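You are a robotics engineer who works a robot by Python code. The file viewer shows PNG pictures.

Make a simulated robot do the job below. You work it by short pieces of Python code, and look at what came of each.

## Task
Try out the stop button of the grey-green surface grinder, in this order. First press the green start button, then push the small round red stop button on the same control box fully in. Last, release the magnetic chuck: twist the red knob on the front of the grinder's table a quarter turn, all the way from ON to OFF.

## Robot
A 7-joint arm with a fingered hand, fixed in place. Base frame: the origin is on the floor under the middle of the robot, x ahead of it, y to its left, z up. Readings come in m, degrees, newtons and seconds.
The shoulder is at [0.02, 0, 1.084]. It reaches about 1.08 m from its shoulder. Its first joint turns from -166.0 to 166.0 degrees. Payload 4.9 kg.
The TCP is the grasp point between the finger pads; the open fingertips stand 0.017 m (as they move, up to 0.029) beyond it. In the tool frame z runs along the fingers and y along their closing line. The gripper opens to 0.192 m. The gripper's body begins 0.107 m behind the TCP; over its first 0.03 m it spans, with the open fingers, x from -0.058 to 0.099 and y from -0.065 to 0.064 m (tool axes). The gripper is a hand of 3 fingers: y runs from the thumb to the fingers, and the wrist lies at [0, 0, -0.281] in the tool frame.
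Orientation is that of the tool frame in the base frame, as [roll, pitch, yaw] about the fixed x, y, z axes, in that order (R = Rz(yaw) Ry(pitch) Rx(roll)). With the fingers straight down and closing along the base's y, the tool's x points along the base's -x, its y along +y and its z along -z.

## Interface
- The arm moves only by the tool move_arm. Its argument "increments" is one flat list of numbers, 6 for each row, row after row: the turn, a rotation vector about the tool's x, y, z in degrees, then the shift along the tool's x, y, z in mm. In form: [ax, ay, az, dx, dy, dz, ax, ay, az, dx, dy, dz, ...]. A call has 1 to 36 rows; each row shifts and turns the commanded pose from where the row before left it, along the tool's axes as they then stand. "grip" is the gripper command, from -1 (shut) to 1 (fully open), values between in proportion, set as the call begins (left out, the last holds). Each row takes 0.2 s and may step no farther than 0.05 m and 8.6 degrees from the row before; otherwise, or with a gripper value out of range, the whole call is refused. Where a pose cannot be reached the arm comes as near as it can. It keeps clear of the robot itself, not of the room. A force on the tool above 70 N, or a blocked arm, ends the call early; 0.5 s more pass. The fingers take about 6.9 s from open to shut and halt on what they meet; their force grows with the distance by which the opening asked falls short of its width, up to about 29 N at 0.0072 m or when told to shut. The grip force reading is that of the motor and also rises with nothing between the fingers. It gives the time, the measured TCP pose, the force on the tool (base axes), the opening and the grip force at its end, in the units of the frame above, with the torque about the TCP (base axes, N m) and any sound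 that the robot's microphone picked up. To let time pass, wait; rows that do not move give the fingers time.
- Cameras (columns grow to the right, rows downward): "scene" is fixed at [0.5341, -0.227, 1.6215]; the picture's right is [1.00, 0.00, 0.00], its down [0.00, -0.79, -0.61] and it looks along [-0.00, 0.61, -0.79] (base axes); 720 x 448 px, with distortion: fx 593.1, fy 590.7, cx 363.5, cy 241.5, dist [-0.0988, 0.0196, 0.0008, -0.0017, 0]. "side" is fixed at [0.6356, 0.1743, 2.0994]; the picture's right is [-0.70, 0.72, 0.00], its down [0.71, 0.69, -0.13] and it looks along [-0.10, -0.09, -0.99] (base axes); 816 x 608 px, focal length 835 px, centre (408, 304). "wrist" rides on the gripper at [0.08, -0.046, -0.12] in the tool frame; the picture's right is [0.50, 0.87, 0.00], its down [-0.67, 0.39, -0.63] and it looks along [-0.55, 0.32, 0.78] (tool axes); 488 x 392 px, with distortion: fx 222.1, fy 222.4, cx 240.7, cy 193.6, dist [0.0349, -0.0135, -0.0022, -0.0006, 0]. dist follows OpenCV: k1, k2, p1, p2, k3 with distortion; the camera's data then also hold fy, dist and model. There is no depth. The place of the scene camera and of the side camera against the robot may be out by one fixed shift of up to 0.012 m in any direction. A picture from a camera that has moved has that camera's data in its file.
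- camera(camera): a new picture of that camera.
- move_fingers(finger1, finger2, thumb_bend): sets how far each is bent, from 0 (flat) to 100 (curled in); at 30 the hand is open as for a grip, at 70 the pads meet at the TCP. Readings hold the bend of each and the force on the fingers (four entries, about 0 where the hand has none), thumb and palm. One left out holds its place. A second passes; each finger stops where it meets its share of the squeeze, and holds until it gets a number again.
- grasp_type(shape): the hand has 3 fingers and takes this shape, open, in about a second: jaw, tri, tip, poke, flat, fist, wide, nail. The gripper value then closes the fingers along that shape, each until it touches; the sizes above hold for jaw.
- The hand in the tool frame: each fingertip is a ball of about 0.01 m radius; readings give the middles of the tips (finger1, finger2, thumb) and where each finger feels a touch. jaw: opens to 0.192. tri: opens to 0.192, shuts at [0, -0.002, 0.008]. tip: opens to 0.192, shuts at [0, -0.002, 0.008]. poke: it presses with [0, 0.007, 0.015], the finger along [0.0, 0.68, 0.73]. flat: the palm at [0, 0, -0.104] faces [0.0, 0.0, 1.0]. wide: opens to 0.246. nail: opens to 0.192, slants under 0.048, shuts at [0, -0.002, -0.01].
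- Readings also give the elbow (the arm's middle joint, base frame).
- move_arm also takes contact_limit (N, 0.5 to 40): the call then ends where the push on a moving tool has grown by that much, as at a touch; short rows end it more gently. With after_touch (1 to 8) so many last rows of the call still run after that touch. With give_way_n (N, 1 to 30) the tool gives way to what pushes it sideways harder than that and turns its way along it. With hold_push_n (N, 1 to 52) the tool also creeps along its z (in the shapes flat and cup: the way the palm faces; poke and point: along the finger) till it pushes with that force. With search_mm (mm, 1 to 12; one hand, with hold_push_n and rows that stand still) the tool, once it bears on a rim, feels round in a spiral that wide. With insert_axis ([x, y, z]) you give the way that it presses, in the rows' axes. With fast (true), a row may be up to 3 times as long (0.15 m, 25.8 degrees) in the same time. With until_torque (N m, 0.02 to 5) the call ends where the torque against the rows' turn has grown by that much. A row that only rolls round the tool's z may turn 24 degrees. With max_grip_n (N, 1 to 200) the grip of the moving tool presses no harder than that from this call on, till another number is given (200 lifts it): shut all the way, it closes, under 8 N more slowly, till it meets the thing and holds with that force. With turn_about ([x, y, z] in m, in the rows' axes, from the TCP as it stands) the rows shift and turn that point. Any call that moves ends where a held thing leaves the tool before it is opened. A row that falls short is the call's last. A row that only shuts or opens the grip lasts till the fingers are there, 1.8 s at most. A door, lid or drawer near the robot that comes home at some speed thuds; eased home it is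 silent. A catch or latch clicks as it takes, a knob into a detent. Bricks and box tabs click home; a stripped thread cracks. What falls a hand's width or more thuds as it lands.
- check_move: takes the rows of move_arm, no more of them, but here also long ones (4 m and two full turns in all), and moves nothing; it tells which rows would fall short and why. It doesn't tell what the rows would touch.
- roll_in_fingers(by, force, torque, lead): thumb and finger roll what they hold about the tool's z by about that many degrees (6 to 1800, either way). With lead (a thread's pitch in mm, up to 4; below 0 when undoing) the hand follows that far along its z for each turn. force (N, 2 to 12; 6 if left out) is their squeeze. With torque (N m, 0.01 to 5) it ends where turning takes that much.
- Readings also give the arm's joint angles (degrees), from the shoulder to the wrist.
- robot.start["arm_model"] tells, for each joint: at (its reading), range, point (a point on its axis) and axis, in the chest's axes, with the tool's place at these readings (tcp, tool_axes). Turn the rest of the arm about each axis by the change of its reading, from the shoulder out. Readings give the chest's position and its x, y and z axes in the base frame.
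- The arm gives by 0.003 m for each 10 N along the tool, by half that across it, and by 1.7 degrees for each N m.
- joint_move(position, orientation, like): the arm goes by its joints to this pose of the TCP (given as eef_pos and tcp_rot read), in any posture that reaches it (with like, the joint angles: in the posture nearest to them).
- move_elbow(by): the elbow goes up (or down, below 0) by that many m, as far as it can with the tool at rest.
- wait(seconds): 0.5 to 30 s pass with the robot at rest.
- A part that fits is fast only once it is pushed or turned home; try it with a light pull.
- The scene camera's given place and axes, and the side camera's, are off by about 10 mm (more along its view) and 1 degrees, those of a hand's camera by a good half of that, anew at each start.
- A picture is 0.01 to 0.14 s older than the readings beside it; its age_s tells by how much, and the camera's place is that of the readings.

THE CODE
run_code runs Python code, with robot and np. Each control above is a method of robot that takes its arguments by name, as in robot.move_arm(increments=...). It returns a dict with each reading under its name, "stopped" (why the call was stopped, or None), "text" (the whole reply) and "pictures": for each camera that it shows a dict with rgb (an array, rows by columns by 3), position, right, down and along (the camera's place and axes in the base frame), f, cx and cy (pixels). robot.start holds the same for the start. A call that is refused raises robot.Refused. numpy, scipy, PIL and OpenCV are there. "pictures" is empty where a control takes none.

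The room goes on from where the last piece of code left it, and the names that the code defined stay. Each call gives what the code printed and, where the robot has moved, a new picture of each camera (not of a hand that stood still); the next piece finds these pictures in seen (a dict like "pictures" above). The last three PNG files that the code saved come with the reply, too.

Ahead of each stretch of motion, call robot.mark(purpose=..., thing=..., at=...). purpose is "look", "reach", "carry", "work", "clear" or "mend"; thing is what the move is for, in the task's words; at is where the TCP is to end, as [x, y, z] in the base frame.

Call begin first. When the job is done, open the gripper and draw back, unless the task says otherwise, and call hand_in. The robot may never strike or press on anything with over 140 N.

Request:
begin()

```text
The code runs in /workdir/runs/start0.
time: 0.0
eef_pos: [0.4301, 0.3415, 1.1909]
tcp_rot: [180.0, 0.1, 180.0]
wrist_force: [0.1, 0.0, 0.6]
wrist_torque: [0.01, 0.04, 0.0]
grip_width: 0.192
grasp_force: 0.0
shape: jaw
bend: [30.0, 30.0, 30.0]
finger forces: [0.0, 0.0, 0.0, 0.0, 0.0, 0.0]
fingertips: [[0.0905, 0.0533, 0.0077], [-0.091, 0.0534, 0.0083], [-0.0004, -0.106, 0.0079]]
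joint angles: [-47.1, 9.7, 2.7, 77.3, 0.0, 90.4, -42.9]
elbow: [0.0907, 0.0829, 1.4294]
chest position: [-0.0001, -0.0005, 1.084]
chest axes: [[1.0, -0.0004, 0.0], [0.0004, 1.0, -0.0001], [0.0, 0.0001, 1.0]]
at 0 s; pictures: scene, wrist, side
```

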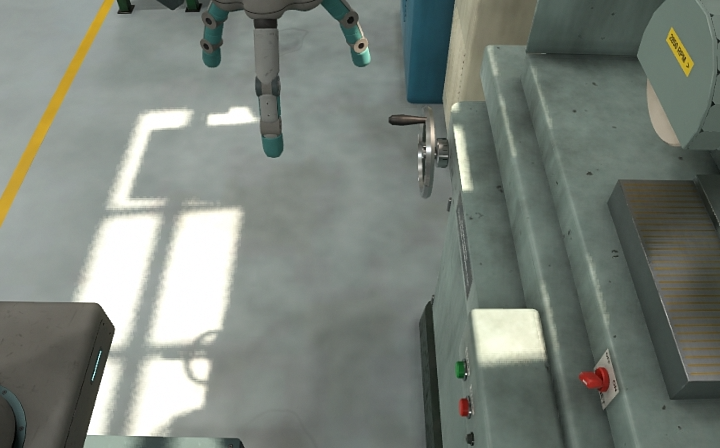

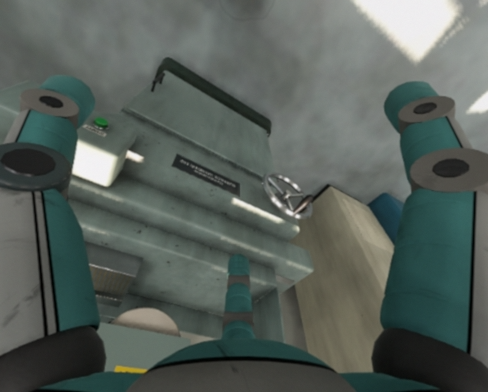

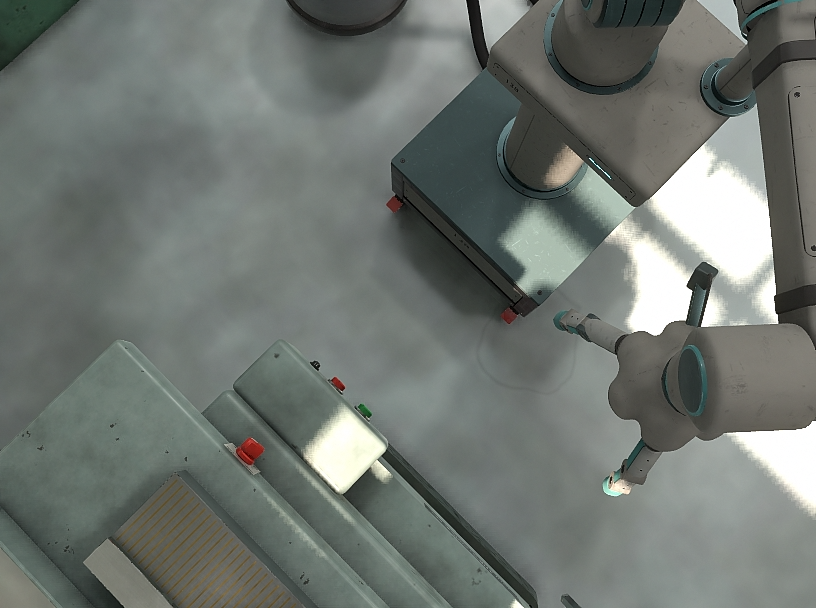

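```python
import numpy as np, cv2
from PIL import Image
S=robot.start
print(S.keys())
for k,v in S.items():
    if k not in('pictures',): print(k,v)
for n,p in S['pictures'].items():
    print(n,{k:(v if k!='rgb' else v.shape) for k,v in p.items()})
def crop(p,box,s,name):
    im=Image.fromarray(p['rgb'] if isinstance(p,dict) else p).crop(box)
    im=im.resize((int(im.width*s),int(im.height*s)),Image.BICUBIC); im.save(name)
crop(S['pictures']['scene'],(430,290,650,448),5,'a.png')
crop(S['pictures']['side'],(200,320,420,510),5,'b.png')
crop(S['pictures']['wrist'],(40,80,200,220),5,'c.png')
```

```text
dict_keys(['stopped', 'text', 'time', 'eef_pos', 'tcp_rot', 'wrist_force', 'wrist_torque', 'grip_width', 'grasp_force', 'shape', 'bend', 'finger forces', 'fingertips', 'joint angles', 'elbow', 'chest position', 'chest axes', 'pictures', 'arm_model'])
stopped None
text time: 0.0
eef_pos: [0.4301, 0.3415, 1.1909]
tcp_rot: [180.0, 0.1, 180.0]
wrist_force: [0.1, 0.0, 0.6]
wrist_torque: [0.01, 0.04, 0.0]
grip_width: 0.192
grasp_force: 0.0
shape: jaw
bend: [30.0, 30.0, 30.0]
finger forces: [0.0, 0.0, 0.0, 0.0, 0.0, 0.0]
fingertips: [[0.0905, 0.0533, 0.0077], [-0.091, 0.0534, 0.0083], [-0.0004, -0.106, 0.0079]]
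joint angles: [-47.1, 9.7, 2.7, 77.3, 0.0, 90.4, -42.9]
elbow: [0.0907, 0.0829, 1.4294]
chest position: [-0.0001, -0.0005, 1.084]
chest axes: [[1.0, -0.0004, 0.0], [0.0004, 1.0, -0.0001], [0.0, 0.0001, 1.0]]
time 0.0
eef_pos [0.4301, 0.3415, 1.1909]
tcp_rot [180.0, 0.1, 180.0]
wrist_force [0.1, 0.0, 0.6]
wrist_torque [0.01, 0.04, 0.0]
grip_width 0.192
grasp_force 0.0
shape jaw
bend [30.0, 30.0, 30.0]
finger forces [0.0, 0.0, 0.0, 0.0, 0.0, 0.0]
fingertips [[0.0905, 0.0533, 0.0077], [-0.091, 0.0534, 0.0083], [-0.0004, -0.106, 0.0079]]
joint angles [-47.1, 9.7, 2.7, 77.3, 0.0, 90.4, -42.9]
elbow [0.0907, 0.0829, 1.4294]
chest position [-0.0001, -0.0005, 1.084]
chest axes [[1.0, -0.0004, 0.0], [0.0004, 1.0, -0.0001], [0.0, 0.0001, 1.0]]
arm_model {'at': [-47.1, 9.66, 2.67, 77.31, 0.0, 90.36, -42.87], 'range': [[-164.0, 164.0], [-84.0, 118.0], [-26.0, 95.0], [2.0, 147.0], [-164.0, 164.0], [-115.0, 115.0], [-172.0, 172.0]], 'point': [[0.02, -0.0001, -0.1732], [0.02, -0.0001, 0.0002], [0.0406, 0.0221, 0.1785], [0.0932, 0.0788, 0.3468], [0.1848, 0.1773, 0.3873], [0.4298, 0.3407, 0.3891], [0.4298, 0.3407, 0.3191]], 'axis': [[0.0, 0.0001, -1.0], [-0.7325, 0.6807, 0.0], [-0.7325, 0.6807, 0.0], [-0.7325, 0.6807, 0.0], [0.6807, 0.7325, 0.0065], [-0.7325, 0.6807, 0.0], [0.0001, 0.0001, -1.0]], 'slides': [False, False, False, False, False, False, False], 'tcp': [0.4298, 0.3407, 0.108], 'tool_axes': [[-1.0, 0.0005, -0.0001], [0.0005, 1.0, 0.0001], [0.0001, 0.0001, -1.0]]}
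scene {'position': array([ 0.5341, -0.227 ,  1.6215]), 'right': array([1.    , 0.0039, 0.    ]), 'down': array([ 0.0031, -0.791 , -0.6118]), 'along': array([-0.0024,  0.6118, -0.791 ]), 'f': 593.1, 'cx': 363.5, 'cy': 241.5, 'fy': 590.7, 'dist': array([-0.0988,  0.0196,  0.0008, -0.0017,  0.    ]), 'model': 'radial', 'age_s': 0.043, 'rgb': (448, 720, 3)}
wrist {'position': array([0.3498, 0.295 , 1.3092]), 'right': array([-4.976e-01,  8.674e-01,  2.000e-04]), 'down': array([0.6722, 0.3855, 0.6321]), 'along': array([ 0.5482,  0.3148, -0.7749]), 'f': 222.1, 'cx': 240.7, 'cy': 193.6, 'fy': 222.4, 'dist': array([ 0.0349, -0.0135, -0.0022, -0.0006,  0.    ]), 'model': 'radial', 'age_s': 0.023, 'rgb': (392, 488, 3)}
side {'position': array([0.6356, 0.1743, 2.0994]), 'right': array([-0.6952,  0.7188,  0.    ]), 'down': array([ 0.7124,  0.689 , -0.1335]), 'along': array([-0.096 , -0.0928, -0.991 ]), 'f': 835.2, 'cx': 408.0, 'cy': 304.0, 'age_s': 0.019, 'rgb': (608, 816, 3)}
at 0 s; pictures: a.png, b.png, c.png
```

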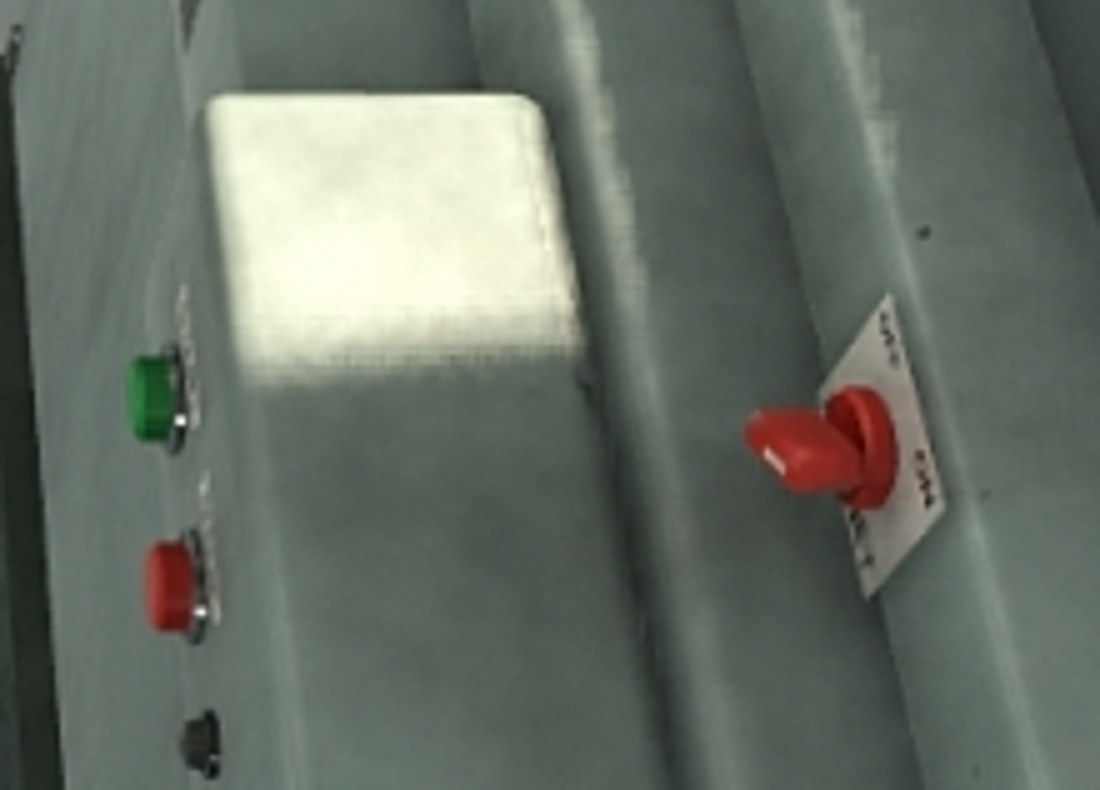

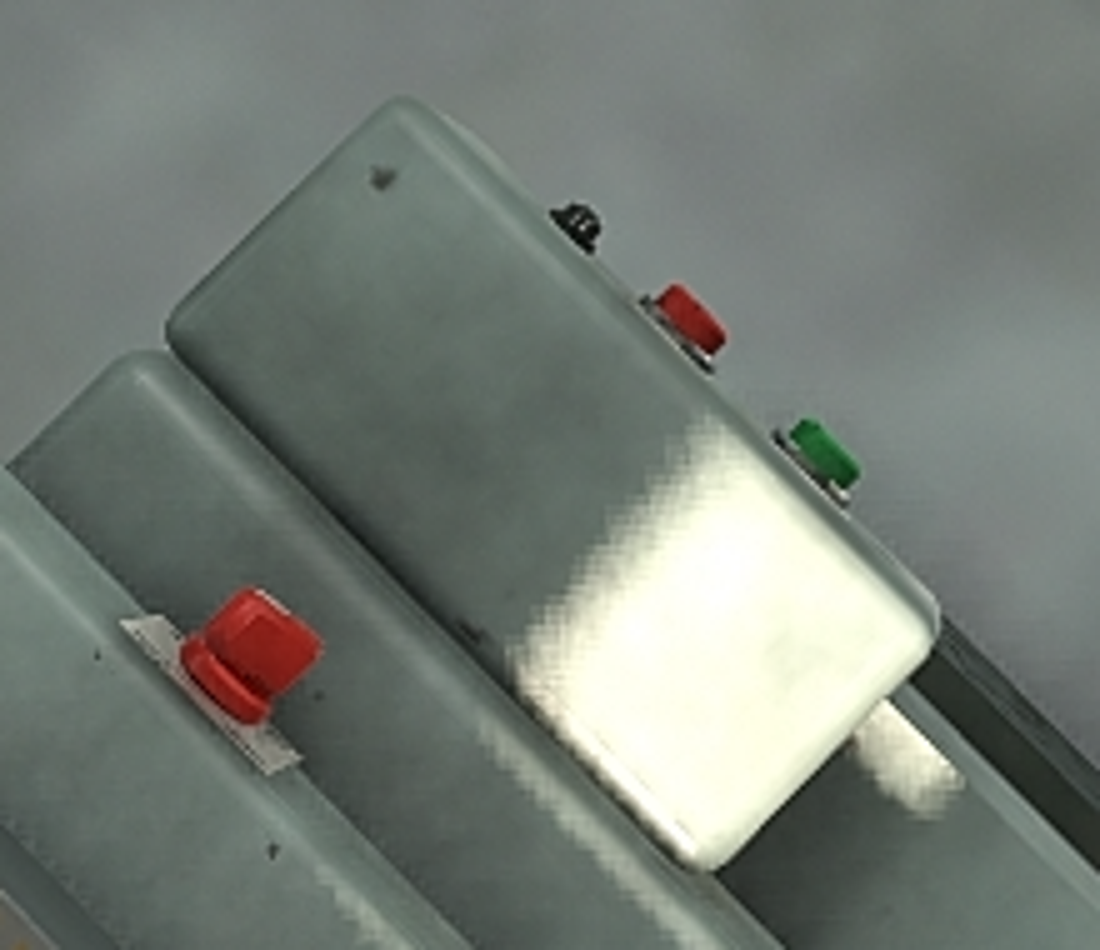

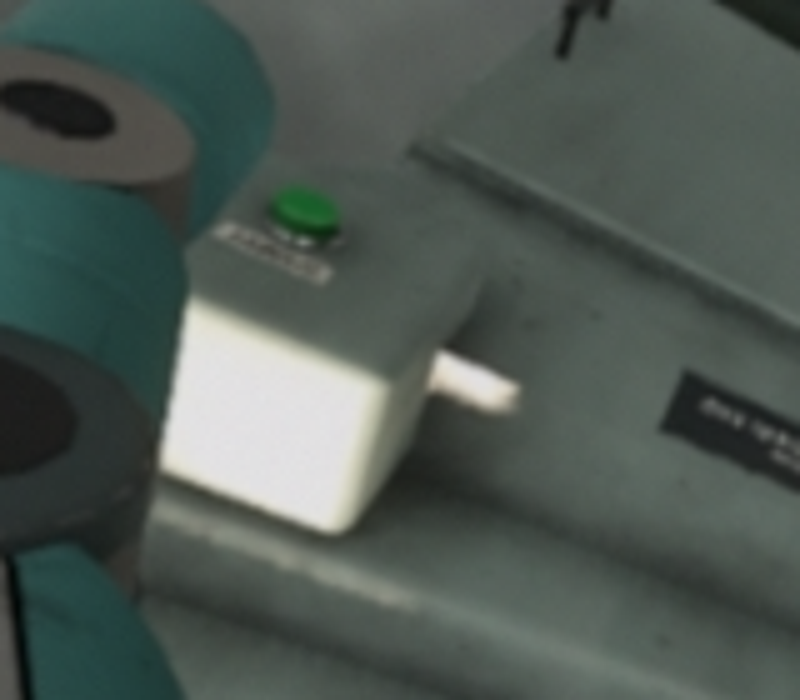

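```python
from scipy.spatial.transform import Rotation as Rot
np.set_printoptions(precision=4,suppress=True)
def KD(p):
    K=np.array([[p['f'],0,p['cx']],[0,p.get('fy',p['f']),p['cy']],[0,0,1.]])
    D=np.array(p.get('dist',np.zeros(5)),float)
    return K,D
def ray(p,uv):
    K,D=KD(p)
    n=cv2.undistortPoints(np.array([[uv]],float),K,D)[0,0]
    d=n[0]*np.array(p['right'])+n[1]*np.array(p['down'])+np.array(p['along'])
    return np.array(p['position']),d/np.linalg.norm(d)
def proj(p,X):
    K,D=KD(p)
    X=np.atleast_2d(X)-p['position']
    c=X@np.array([p['right'],p['down'],p['along']]).T
    return cv2.projectPoints(c,np.zeros(3),np.zeros(3),K,D)[0][:,0]
def tri(rs):
    A=np.zeros((3,3));b=np.zeros(3)
    for o,d in rs:
        M=np.eye(3)-np.outer(d,d);A+=M;b+=M@o
    X=np.linalg.solve(A,b)
    return X,[np.linalg.norm(np.cross(X-o,d)) for o,d in rs]
P0=S['pictures'];sc,sd,wr=P0['scene'],P0['side'],P0['wrist']
a=lambda x,y:(430+x/5-.5,290+y/5-.5)
b=lambda x,y:(200+x/5-.5,320+y/5-.5)
c=lambda x,y:(40+x/5-.5,80+y/5-.5)
print('green',tri([ray(sc,a(135,399)),ray(sd,b(833,447))]))
print('green3',tri([ray(sc,a(135,399)),ray(sd,b(833,447)),ray(wr,c(305,208))]))
print('red',tri([ray(sc,a(153,587)),ray(sd,b(701,311))]))
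print('black',tri([ray(sc,a(187,745)),ray(sd,b(588,215))]))
print('knobtip',tri([ray(sc,a(770,450)),ray(sd,b(285,617))]))
print('knobbase',tri([ray(sc,a(858,447)),ray(sd,b(232,675))]))
print('plate top +y',tri([ray(sc,a(889,294)),ray(sd,b(268,773))]))
print('plate top -y',tri([ray(sc,a(944,508)),ray(sd,b(121,622))]))
print('plate bot +y',tri([ray(sc,a(819,392)),ray(sd,b(303,757))]))
print('plate bot -y',tri([ray(sc,a(868,598)),ray(sd,b(163,615))]))
print('box top front +y',tri([ray(sc,a(210,98)),ray(sd,b(940,625)),ray(wr,c(385,380))]))
print('box top back +y',tri([ray(sc,a(535,98)),ray(sd,b(708,872)),ray(wr,c(342,535))]))
R0=Rot.from_euler('xyz',S['tcp_rot'],degrees=True).as_matrix()
tips=np.array(S['eef_pos'])+np.array(S['fingertips'])@R0.T
for n in P0: print(n,proj(P0[n],tips))
def over(p,pts,box,s,name):
    im=Image.fromarray(p['rgb']).crop(box); im=np.array(im.resize((int(im.width*s),int(im.height*s)),Image.BICUBIC))
    for u,v in proj(p,np.array(pts)):
        cv2.drawMarker(im,(int((u+.5-box[0])*s),int((v+.5-box[1])*s)),(255,0,255),cv2.MARKER_CROSS,14,1)
    Image.fromarray(im).save(name)
over(sc,tips,(180,0,400,180),5,'a.png')
over(sd,tips,(530,240,760,520),4,'b.png')
over(wr,tips,(0,0,488,392),2,'c.png')
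```

```text
green (array([0.6647, 0.1245, 0.8804]), [np.float64(0.005392310069122451), np.float64(0.005392310069122374)])
green3 (array([0.6636, 0.1301, 0.8484]), [np.float64(0.009911807878702359), np.float64(0.011020515547397653), np.float64(0.009161865255543803)])
red (array([0.6639, 0.0696, 0.8828]), [np.float64(0.004818968001246658), np.float64(0.00481896800124683)])
black (array([0.6676, 0.0265, 0.8851]), [np.float64(0.004020415089496393), np.float64(0.004020415089496463)])
knobtip (array([0.7934, 0.0577, 0.9901]), [np.float64(0.005271703050535212), np.float64(0.005271703050535198)])
knobbase (array([0.8141, 0.0582, 0.99  ]), [np.float64(0.004740748907748337), np.float64(0.004740748907748536)])
plate top +y (array([0.8204, 0.0852, 1.0144]), [np.float64(0.005364599660504436), np.float64(0.005364599660504385)])
plate top -y (array([0.8198, 0.0314, 1.0157]), [np.float64(0.005345517852821389), np.float64(0.005345517852821477)])
plate bot +y (array([0.8197, 0.0847, 0.9639]), [np.float64(0.005416859843748625), np.float64(0.005416859843748592)])
plate bot -y (array([0.8196, 0.0312, 0.9642]), [np.float64(0.005333014798612026), np.float64(0.0053330147986120685)])
box top front +y (array([0.6792, 0.1898, 0.9141]), [np.float64(0.010209356180507577), np.float64(0.010047745140804604), np.float64(0.008801252643431538)])
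box top back +y (array([0.7718, 0.1896, 0.9132]), [np.float64(0.01040777305789684), np.float64(0.009440577766764503), np.float64(0.008759281092545158)])
scene [[209.1974  62.3782]
 [354.8787  61.7968]
 [268.0794 150.1771]]
wrist [[408.3039 105.0538]
 [242.0627 267.1415]
 [ 71.8583 104.067 ]]
side [[740.1106 361.8013]
 [629.2783 483.1403]
 [576.9731 320.6673]]
at 0 s; pictures: a.png, b.png, c.png
```

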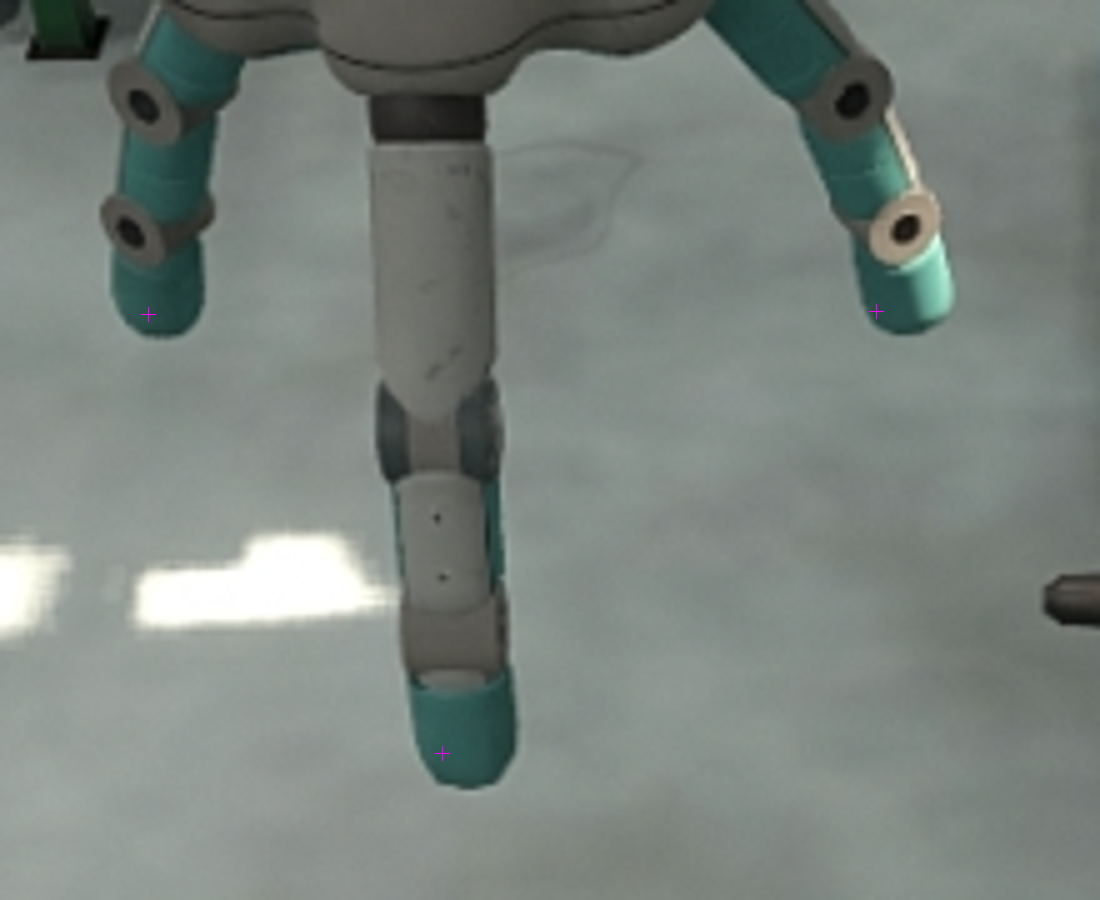

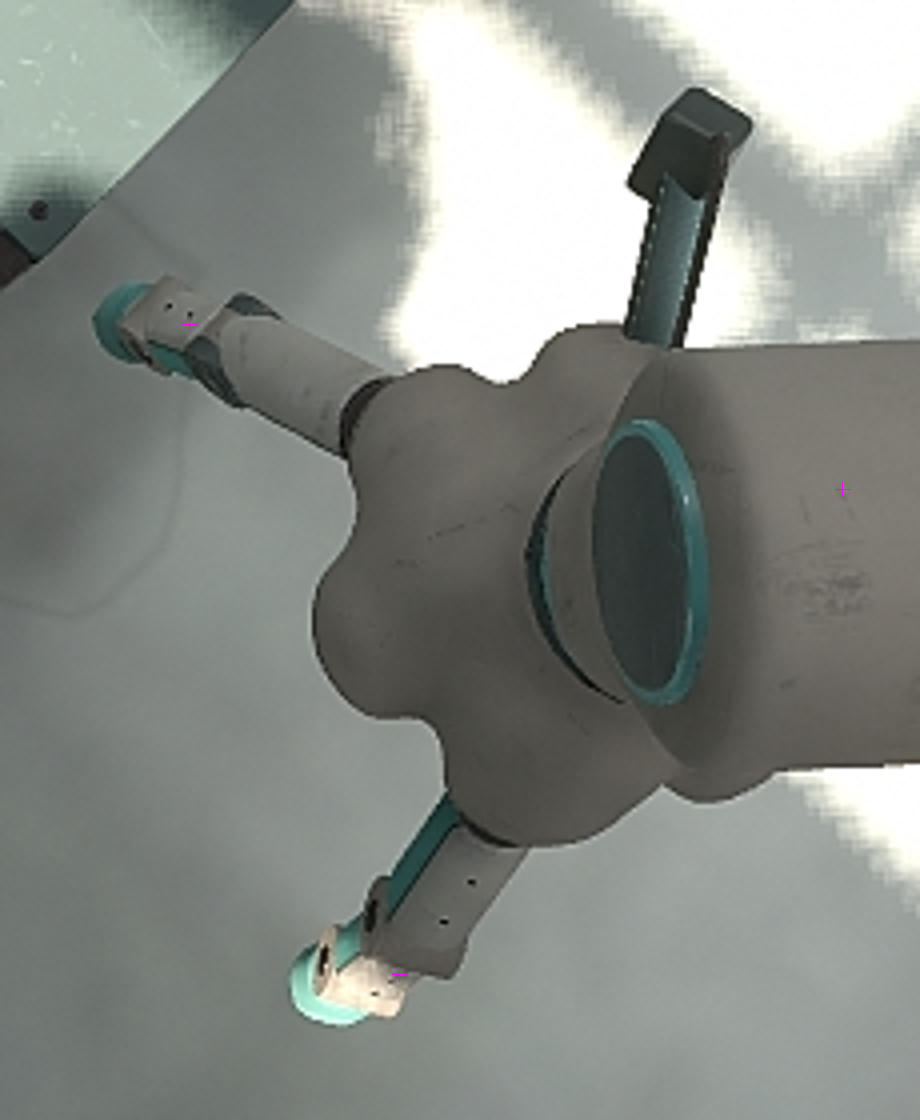

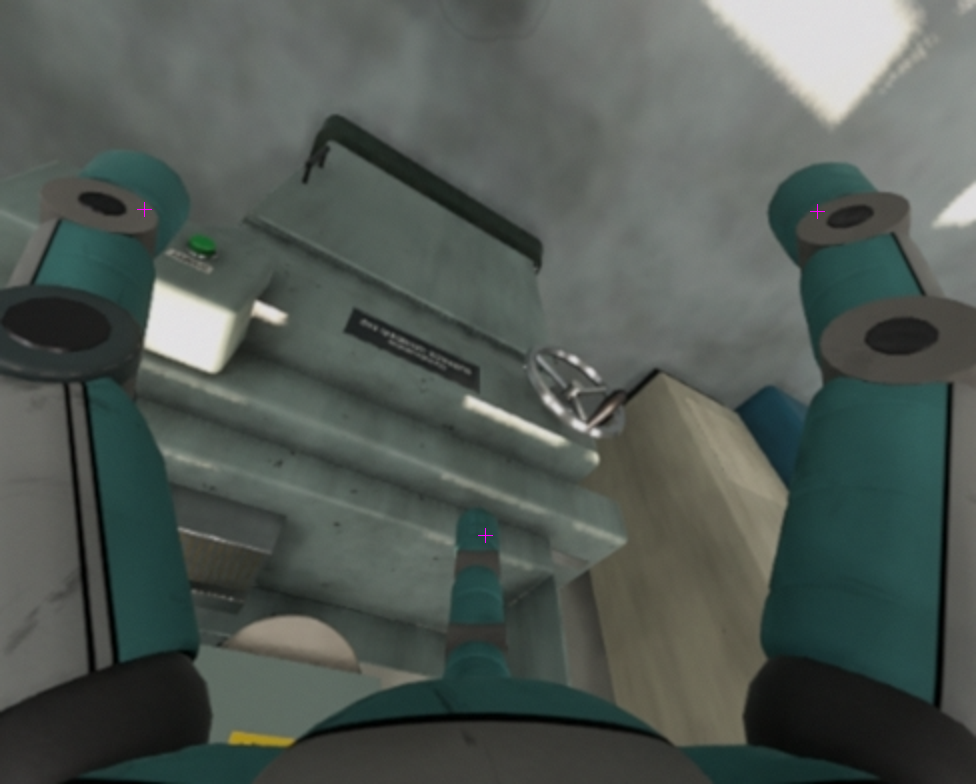

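```python
from scipy.optimize import least_squares
def pose(r): return np.array(r['eef_pos'],float),Rot.from_euler('xyz',r['tcp_rot'],degrees=True).as_matrix()
def tipsw(r):
    p,R=pose(r); return p+np.array(r['fingertips'])@R.T
IDX={'scene':0,'side':6,'wrist':12}
def corr(p,name,x,Rt=None):
    d=x[IDX[name]:IDX[name]+6]; q=dict(p)
    C=np.array([p['right'],p['down'],p['along']]).T
    q['position']=np.array(p['position'])+C@d[:3]
    C2=C@Rot.from_rotvec(d[3:]).as_matrix()
    q['right'],q['down'],q['along']=C2.T
    return q
known=[] # (cam name, pic, X, uv, sigma)
obs=[]   # (cam name, pic, point name, uv, sigma)
t0=tipsw(S)
cs=lambda box,s,x,y:(box[0]+x/s-.5,box[1]+y/s-.5)
for i,uv in enumerate([(158,292),(906,288),(465,735)]): known.append(('scene',sc,t0[i],cs((180,0),5,*uv),1.5))
for i,uv in [(1,(331,984)),(2,(133,322))]: known.append(('side',sd,t0[i],cs((530,240),4,*uv),1.5))
for i,uv in enumerate([(825,215),(478,528),(130,205)]): known.append(('wrist',wr,t0[i],cs((0,0),2,*uv),3))
def add(n,A=None,B=None,C=None,s=.7):
    if A: obs.append(('scene',sc,n,a(*A),s))
    if B: obs.append(('side',sd,n,b(*B),s))
    if C: obs.append(('wrist',wr,n,c(*C),s))
add('green',(135,399),(833,447),(305,208));add('red',(153,587),(701,311));add('black',(187,745),(588,215))
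add('ktip',(770,450),(285,617));add('pTL',(889,294),(268,773),s=.4);add('pTR',(944,508),(121,622),s=.4);add('pBL',(819,392),(303,757),s=.4);add('pBR',(868,598),(163,615),s=.4)
add('bF',(212,100),(935,625),(385,380),s=1.2);add('bB',(535,98),(708,870),(342,533),s=1.2)
def solve(verbose=True):
    names=sorted({o[2] for o in obs})
    X0=np.concatenate([tri([ray(o[1],o[3]) for o in obs if o[2]==n])[0] for n in names])
    sig=np.array(([.01,.01,.015]+[np.radians(.8)]*3)*2+[.005,.005,.007]+[np.radians(.5)]*3)
    def res(v):
        x=v[:18];P=dict(zip(names,v[18:].reshape(-1,3)))
        r=[x/sig]
        for n,p,X,uv,s in known: r.append((proj(corr(p,n,x),X)[0]-uv)/s)
        for n,p,k,uv,s in obs: r.append((proj(corr(p,n,x),P[k])[0]-uv)/s)
        r.append(np.array([P['green'][2]-P['red'][2],P['pTL'][2]-P['pTR'][2],P['pBL'][2]-P['pBR'][2],P['bF'][2]-P['bB'][2]])/.001)
        return np.concatenate(r)
    o=least_squares(res,np.r_[np.zeros(18),X0],x_scale=.01)
    cov=np.linalg.inv(o.jac.T@o.jac);sdv=np.sqrt(np.diag(cov))[18:].reshape(-1,3)
    P=dict(zip(names,o.x[18:].reshape(-1,3)))
    if verbose:
        print('cost',o.cost,len(o.fun))
        for n in IDX: print(n,o.x[IDX[n]:IDX[n]+3],np.degrees(o.x[IDX[n]+3:IDX[n]+6]))
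        for n,s in zip(names,sdv): print(n,P[n],s)
        print(np.round(o.fun[18:],1))
    return o.x[:18],P
cx_,PT=solve()

def mkR(y,z):
    z=np.array(z,float);z/=np.linalg.norm(z);y=np.array(y,float);y-=z*(y@z);y/=np.linalg.norm(y)
    return np.array([np.cross(y,z),y,z]).T
def rows_from(poses):
    out=[]
    for (p0,Ra),(p1,Rb) in zip(poses[:-1],poses[1:]):
        out+=list(np.degrees(Rot.from_matrix(Ra.T@Rb).as_rotvec()))+list(Ra.T@(p1-p0)*1000)
    return [float(v) for v in out]
def prof(n,ramp=3):
    w=np.array([min(1,(i+.7)/ramp,(n-i-.3)/ramp) for i in range(n)]);return np.r_[0,np.cumsum(w)/w.sum()]
def path(p0,Ra,p1,Rb,n,via=(),ramp=3):
    rv=Rot.from_matrix(Ra.T@Rb).as_rotvec();out=[]
    for s in prof(n,ramp):
        c_=[np.array(q,float) for q in [p0,*via,p1]]
        while len(c_)>1: c_=[(1-s)*u+s*v for u,v in zip(c_[:-1],c_[1:])]
        out.append((c_[0],Ra@Rot.from_rotvec(rv*s).as_matrix()))
    return out
Rp=mkR([.68,0,.73],[.73,0,-.68])
poke=np.array([0,.007,.015])
p0,R0=pose(S)
pre=PT['green']-[.06,0,0]-Rp@poke
print(pre,np.degrees(Rot.from_matrix(R0.T@Rp).magnitude()))
rows=rows_from(path(p0,R0,pre,Rp,18,via=[pre+[-.08,0.02,.06]]))
print(robot.check_move(increments=rows)['text'])
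```

```text
cost 7.982614866521086 84
scene [-0.004   0.0008  0.0098] [-0.1897 -0.2546  0.2411]
side [0.0092 0.002  0.0088] [ 0.0236  0.5177 -0.5201]
wrist [ 0.0005 -0.0015  0.0026] [-0.541   0.2853 -0.3178]
bB [0.7614 0.197  0.915 ] [0.0034 0.0026 0.0046]
bF [0.6711 0.1963 0.915 ] [0.0028 0.0023 0.0046]
black [0.659  0.0385 0.8521] [0.0031 0.003  0.0061]
green [0.6552 0.1381 0.8505] [0.0029 0.0025 0.0052]
ktip [0.7874 0.07   0.9625] [0.0036 0.0029 0.0048]
pBL [0.814  0.0977 0.9354] [0.0038 0.0028 0.0047]
pBR [0.8142 0.0432 0.9353] [0.0039 0.0031 0.0048]
pTL [0.8146 0.098  0.9883] [0.0036 0.0028 0.0042]
pTR [0.8145 0.0433 0.9886] [0.0037 0.003  0.0043]
red [0.6548 0.0825 0.8505] [0.003  0.0028 0.0053]
[ 0.7  0.1 -0.6 -0.2  0.1 -0.   0.6 -0.4 -0.4  0.5 -0.6 -0.7  0.5  1.2
  0.2 -0.3  0.8 -0.1  0.3 -0.7  0.4  0.   0.2  0.1  0.2 -0.1 -0.5 -0.1
 -0.5  0.3  0.1  0.   0.1 -0.   0.2 -0.2  0.  -0.2  0.1  0.2  0.2  0.1
 -0.   0.   0.   0.  -0.1 -0.1 -0.1 -0.  -1.1  0.2 -0.3  1.1 -0.6 -0.
 -0.7 -0.1 -0.6  0.1  0.1  0.4 -0.  -0.2  0.   0. ]
[0.5794 0.1381 0.8556] 99.12333172805121
every row is in reach
fingertips at the last pose, as now bent (base frame): [[0.621, 0.228, 0.889], [0.62, 0.046, 0.889], [0.512, 0.137, 0.773]]
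at 0 s; pictures: scene, wrist, side
```

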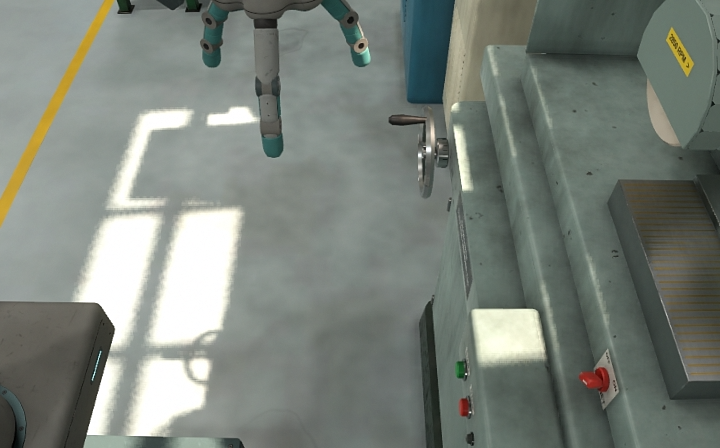

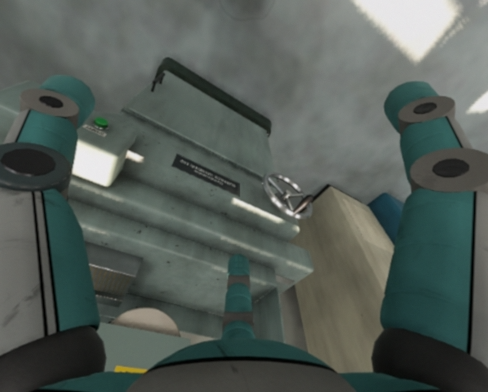

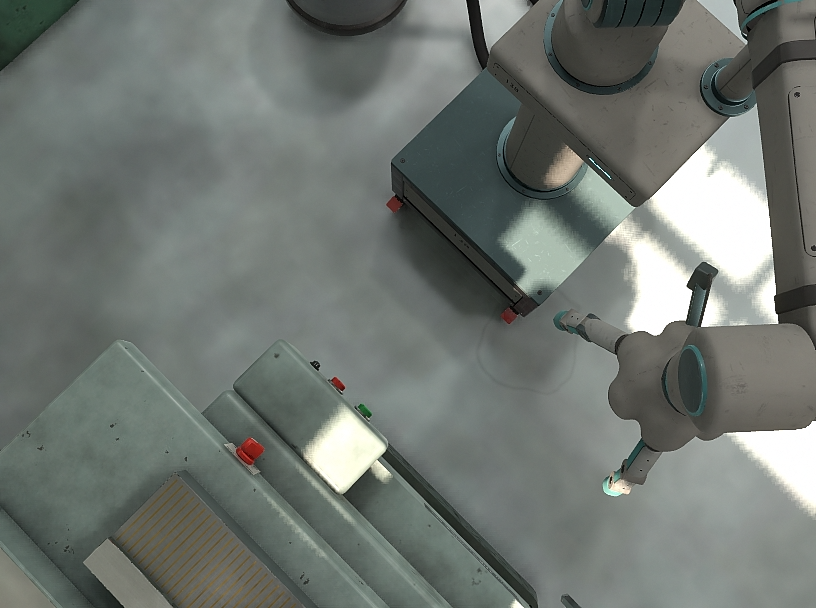

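```python
robot.mark(purpose="reach",thing="green start button",at=[float(v) for v in pre])
r1=robot.grasp_type(shape='poke');print(r1['text'])
```

```text
time: 1.6
eef_pos: [0.4301, 0.3415, 1.191]
tcp_rot: [180.0, 0.1, -179.9]
wrist_force: [0.6, 0.1, -0.1]
wrist_torque: [0.0, -0.03, -0.01]
grip_width: 0.0
grasp_force: 0.0
shape: poke
bend: [76.0, 76.0, 91.0]
finger forces: [0.1, 0.0, 0.0, 0.0, 0.1, 0.0]
fingertips: [[0.0236, 0.0138, -0.0365], [-0.024, 0.0141, -0.0359], [0.0004, 0.0037, 0.0074]]
joint angles: [-47.1, 9.7, 2.7, 77.3, 0.0, 90.4, -42.9]
elbow: [0.0907, 0.0829, 1.4294]
chest position: [-0.0001, -0.0005, 1.084]
chest axes: [[1.0, -0.0004, 0.0], [0.0004, 1.0, -0.0001], [0.0, 0.0001, 1.0]]
at 2 s; pictures: scene, wrist, side
```

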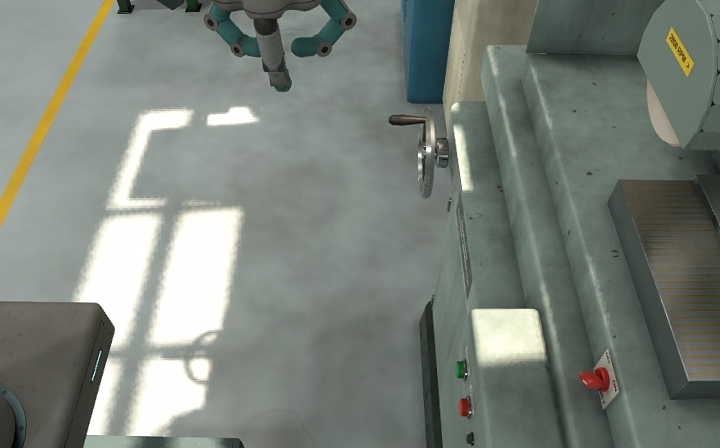

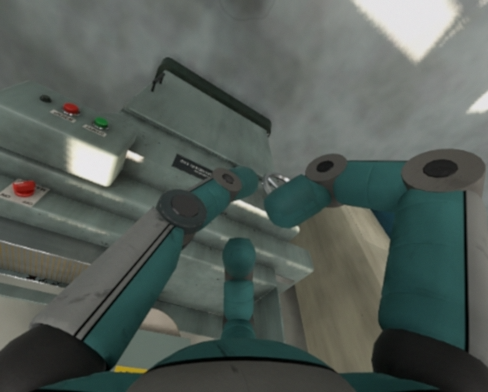

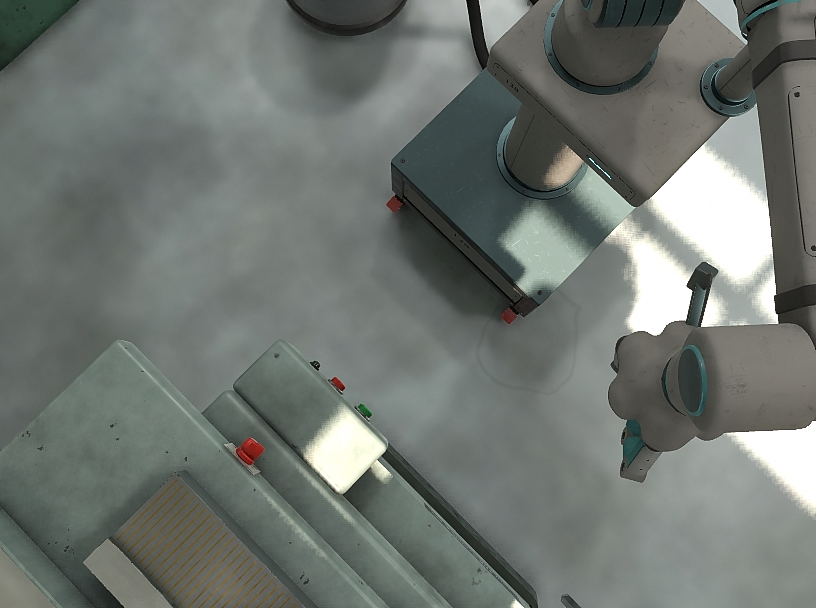

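```python
P1=dict(seen)
crop(P1['wrist'],(0,80,140,220),7,'a.png')
over(corr(P1['scene'],'scene',cx_),tipsw(r1),(190,0,370,110),6,'b.png')
over(corr(P1['wrist'],'wrist',cx_),list(tipsw(r1))+list(PT.values()),(0,60,360,300),3,'c.png')
```

```text
at 2 s; pictures: a.png, b.png, c.png
```

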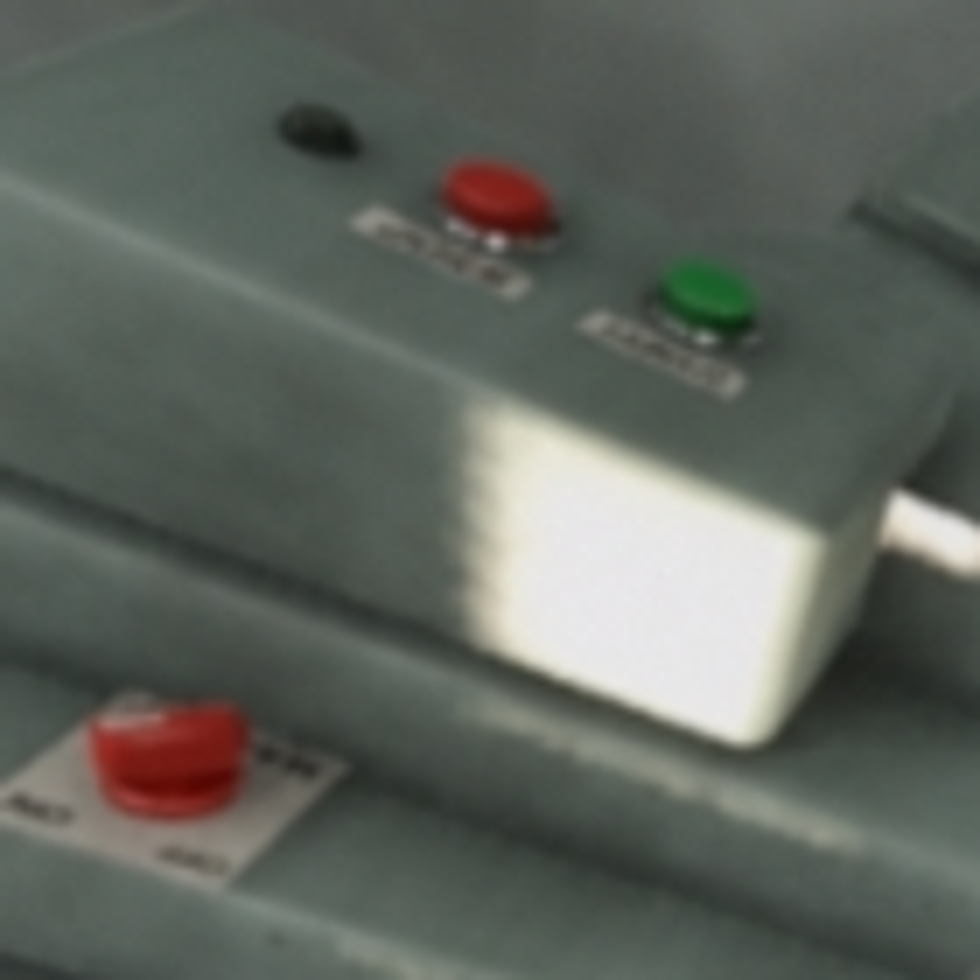

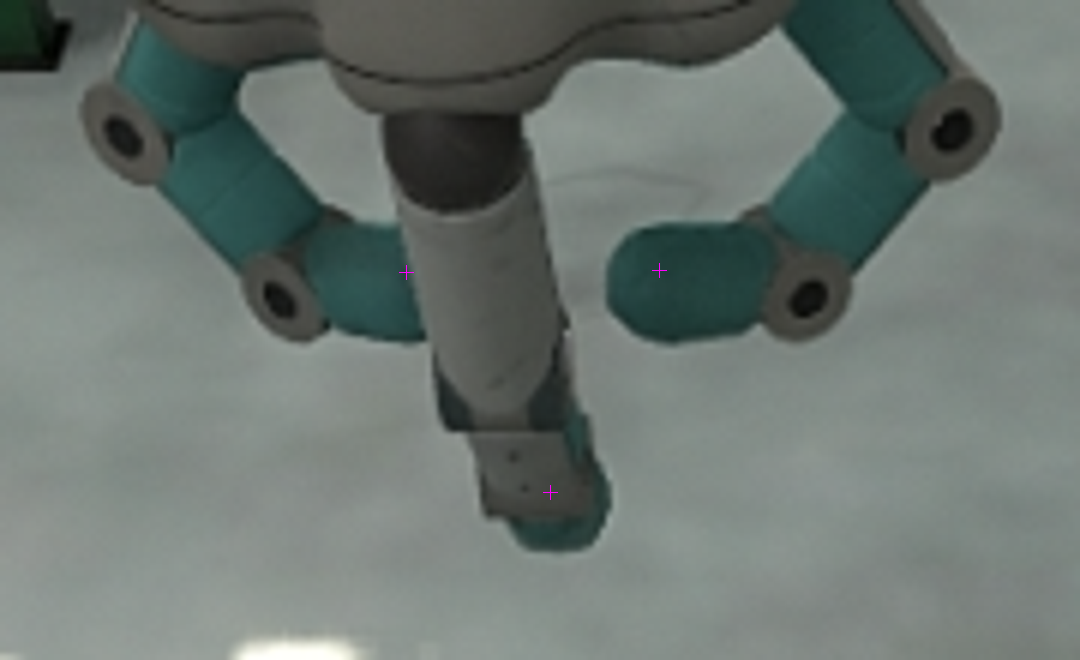

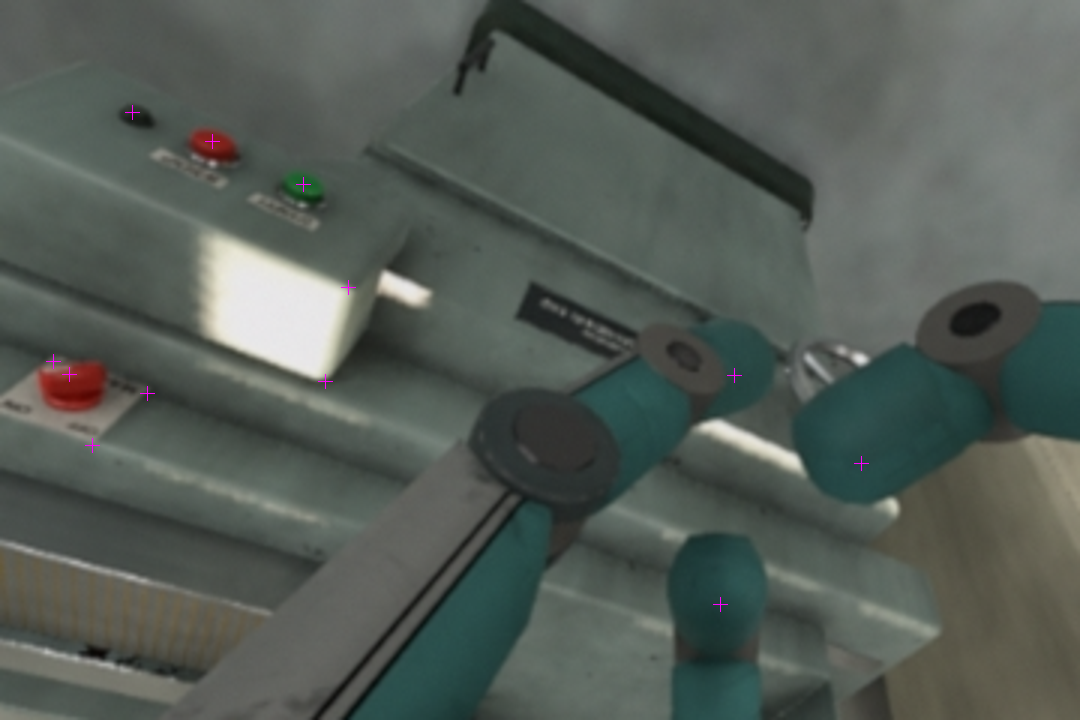

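```python
w1=P1['wrist'];f=lambda x,y:cs((0,80),7,x,y)
for n,uv,s in [('red',(496,190),.7),('black',(314,122),.8),('ktip',(168,715),.8),('pTL',(222,888),.7),('pBL',(352,765),.7),('pBR',(130,688),1)]: obs.append(('wrist',w1,n,f(*uv),s))
t1=tipsw(r1)
known.append(('scene',P1['scene'],t1[1],cs((190,0),6,664,283),1.2))
known.append(('scene',P1['scene'],t1[2],cs((190,0),6,554,496),1.2))
for i,uv in enumerate([(862,435),(717,585),(728,367)]): known.append(('wrist',w1,t1[i],cs((0,60),3,*uv),3))
cx_,PT=solve()
pre=PT['green']-[.05,0,0]-Rp@poke
p0,R0=pose(r1)
robot.mark(purpose="reach",thing="green start button",at=[float(v) for v in pre])
r2=robot.move_arm(increments=rows_from(path(p0,R0,pre,Rp,18,via=[pre+[-.08,0.02,.06]])))
print(pre);print(r2['text'])
```

```text
cost 16.474721054344105 106
scene [-0.0069  0.0052  0.0103] [ 0.2317 -0.045   0.3046]
side [0.0097 0.003  0.0104] [ 0.0821  0.5184 -0.4928]
wrist [0.0011 0.001  0.001 ] [-0.3705  0.2009 -0.5696]
bB [0.7605 0.1968 0.9184] [0.0032 0.0025 0.0042]
bF [0.6705 0.1961 0.9185] [0.0026 0.0023 0.0042]
black [0.6582 0.039  0.8559] [0.0029 0.0028 0.0049]
green [0.6545 0.1381 0.855 ] [0.0027 0.0024 0.0046]
ktip [0.7863 0.0701 0.9629] [0.0034 0.0027 0.0041]
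pBL [0.813  0.098  0.9361] [0.0036 0.0027 0.0043]
pBR [0.8131 0.0434 0.9361] [0.0037 0.0029 0.0044]
pTL [0.8138 0.0981 0.9888] [0.0034 0.0025 0.0038]
pTR [0.8135 0.0434 0.9889] [0.0035 0.0028 0.0039]
red [0.6539 0.0827 0.855 ] [0.0028 0.0026 0.0046]
[ 0.8  0.7 -0.6  0.4  0.4  0.1  0.7 -0.3 -0.5  0.4 -1.4 -1.5  0.3  0.4
  1.  -1.5 -0.4 -1.2 -0.3  0.1 -0.5  1.7  0.1  0.7  0.6 -0.1  0.9 -0.3
  0.1 -0.8  0.5 -0.4  0.5 -0.2  0.1 -0.3 -0.1 -0.4 -0.5  0.3 -0.1  0.4
  0.2 -0.3  0.  -0.1 -0.1 -0.1  0.2  0.1  0.3 -0.  -0.3  0.3  0.2  0.4
  0.   0.1  0.1 -0.1 -1.   0.1 -0.4  1.1 -0.6 -0.3 -0.7 -0.3 -0.8  0.2
  0.   0.1  0.2 -0.5  0.  -0.8  0.3  1.2  0.1  0.  -0.5  0.6  0.2  0.6
 -0.  -0.1 -0.   0. ]
[0.5887 0.1381 0.8601]
time: 5.9
eef_pos: [0.5875, 0.1358, 0.8606]
tcp_rot: [133.3, 0.1, 90.1]
wrist_force: [0.0, -0.2, 0.8]
wrist_torque: [0.01, 0.0, -0.03]
grip_width: 0.0
grasp_force: 0.0
shape: poke
bend: [76.0, 77.0, 91.0]
finger forces: [0.0, 0.0, 0.0, 0.0, 0.0, 0.1]
fingertips: [[0.0252, 0.0134, -0.0389], [-0.0245, 0.014, -0.0392], [0.0003, 0.0003, 0.0079]]
joint angles: [-17.9, -47.0, 94.8, 90.7, -105.9, 13.5, 118.6]
elbow: [0.0459, 0.0125, 1.3009]
joints allow a turn about the tool's z of: [50.0, -340.0]
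chest position: [-0.0001, -0.0005, 1.084]
chest axes: [[1.0, -0.0004, 0.0], [0.0004, 1.0, 0.0], [0.0, 0.0, 1.0]]
at 6 s; pictures: scene, wrist, side
```

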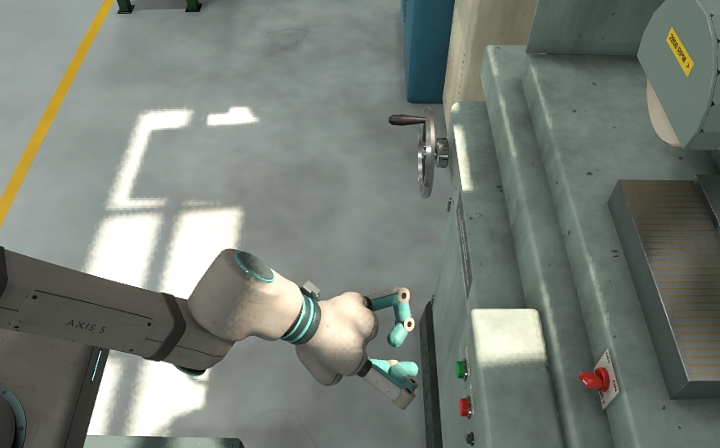

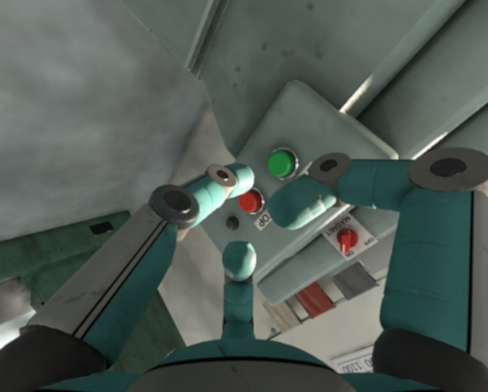

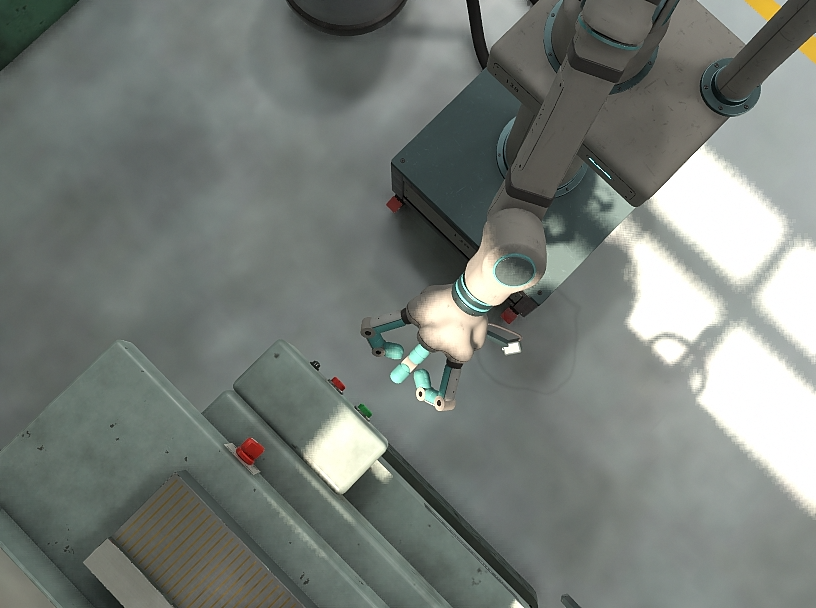

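```python
P2=dict(seen);t2=tipsw(r2)
allp=list(t2)+list(PT.values())
over(corr(P2['scene'],'scene',cx_),allp,(360,290,500,448),7,'a.png')
over(corr(P2['side'],'side',cx_),allp,(300,310,460,440),7,'b.png')
over(corr(P2['wrist'],'wrist',cx_),allp,(210,130,390,290),6,'c.png')
print(t2)
```

```text
[[0.5683 0.161  0.897 ]
 [0.5686 0.1113 0.8977]
 [0.5935 0.1361 0.8554]]
at 6 s; pictures: a.png, b.png, c.png
```

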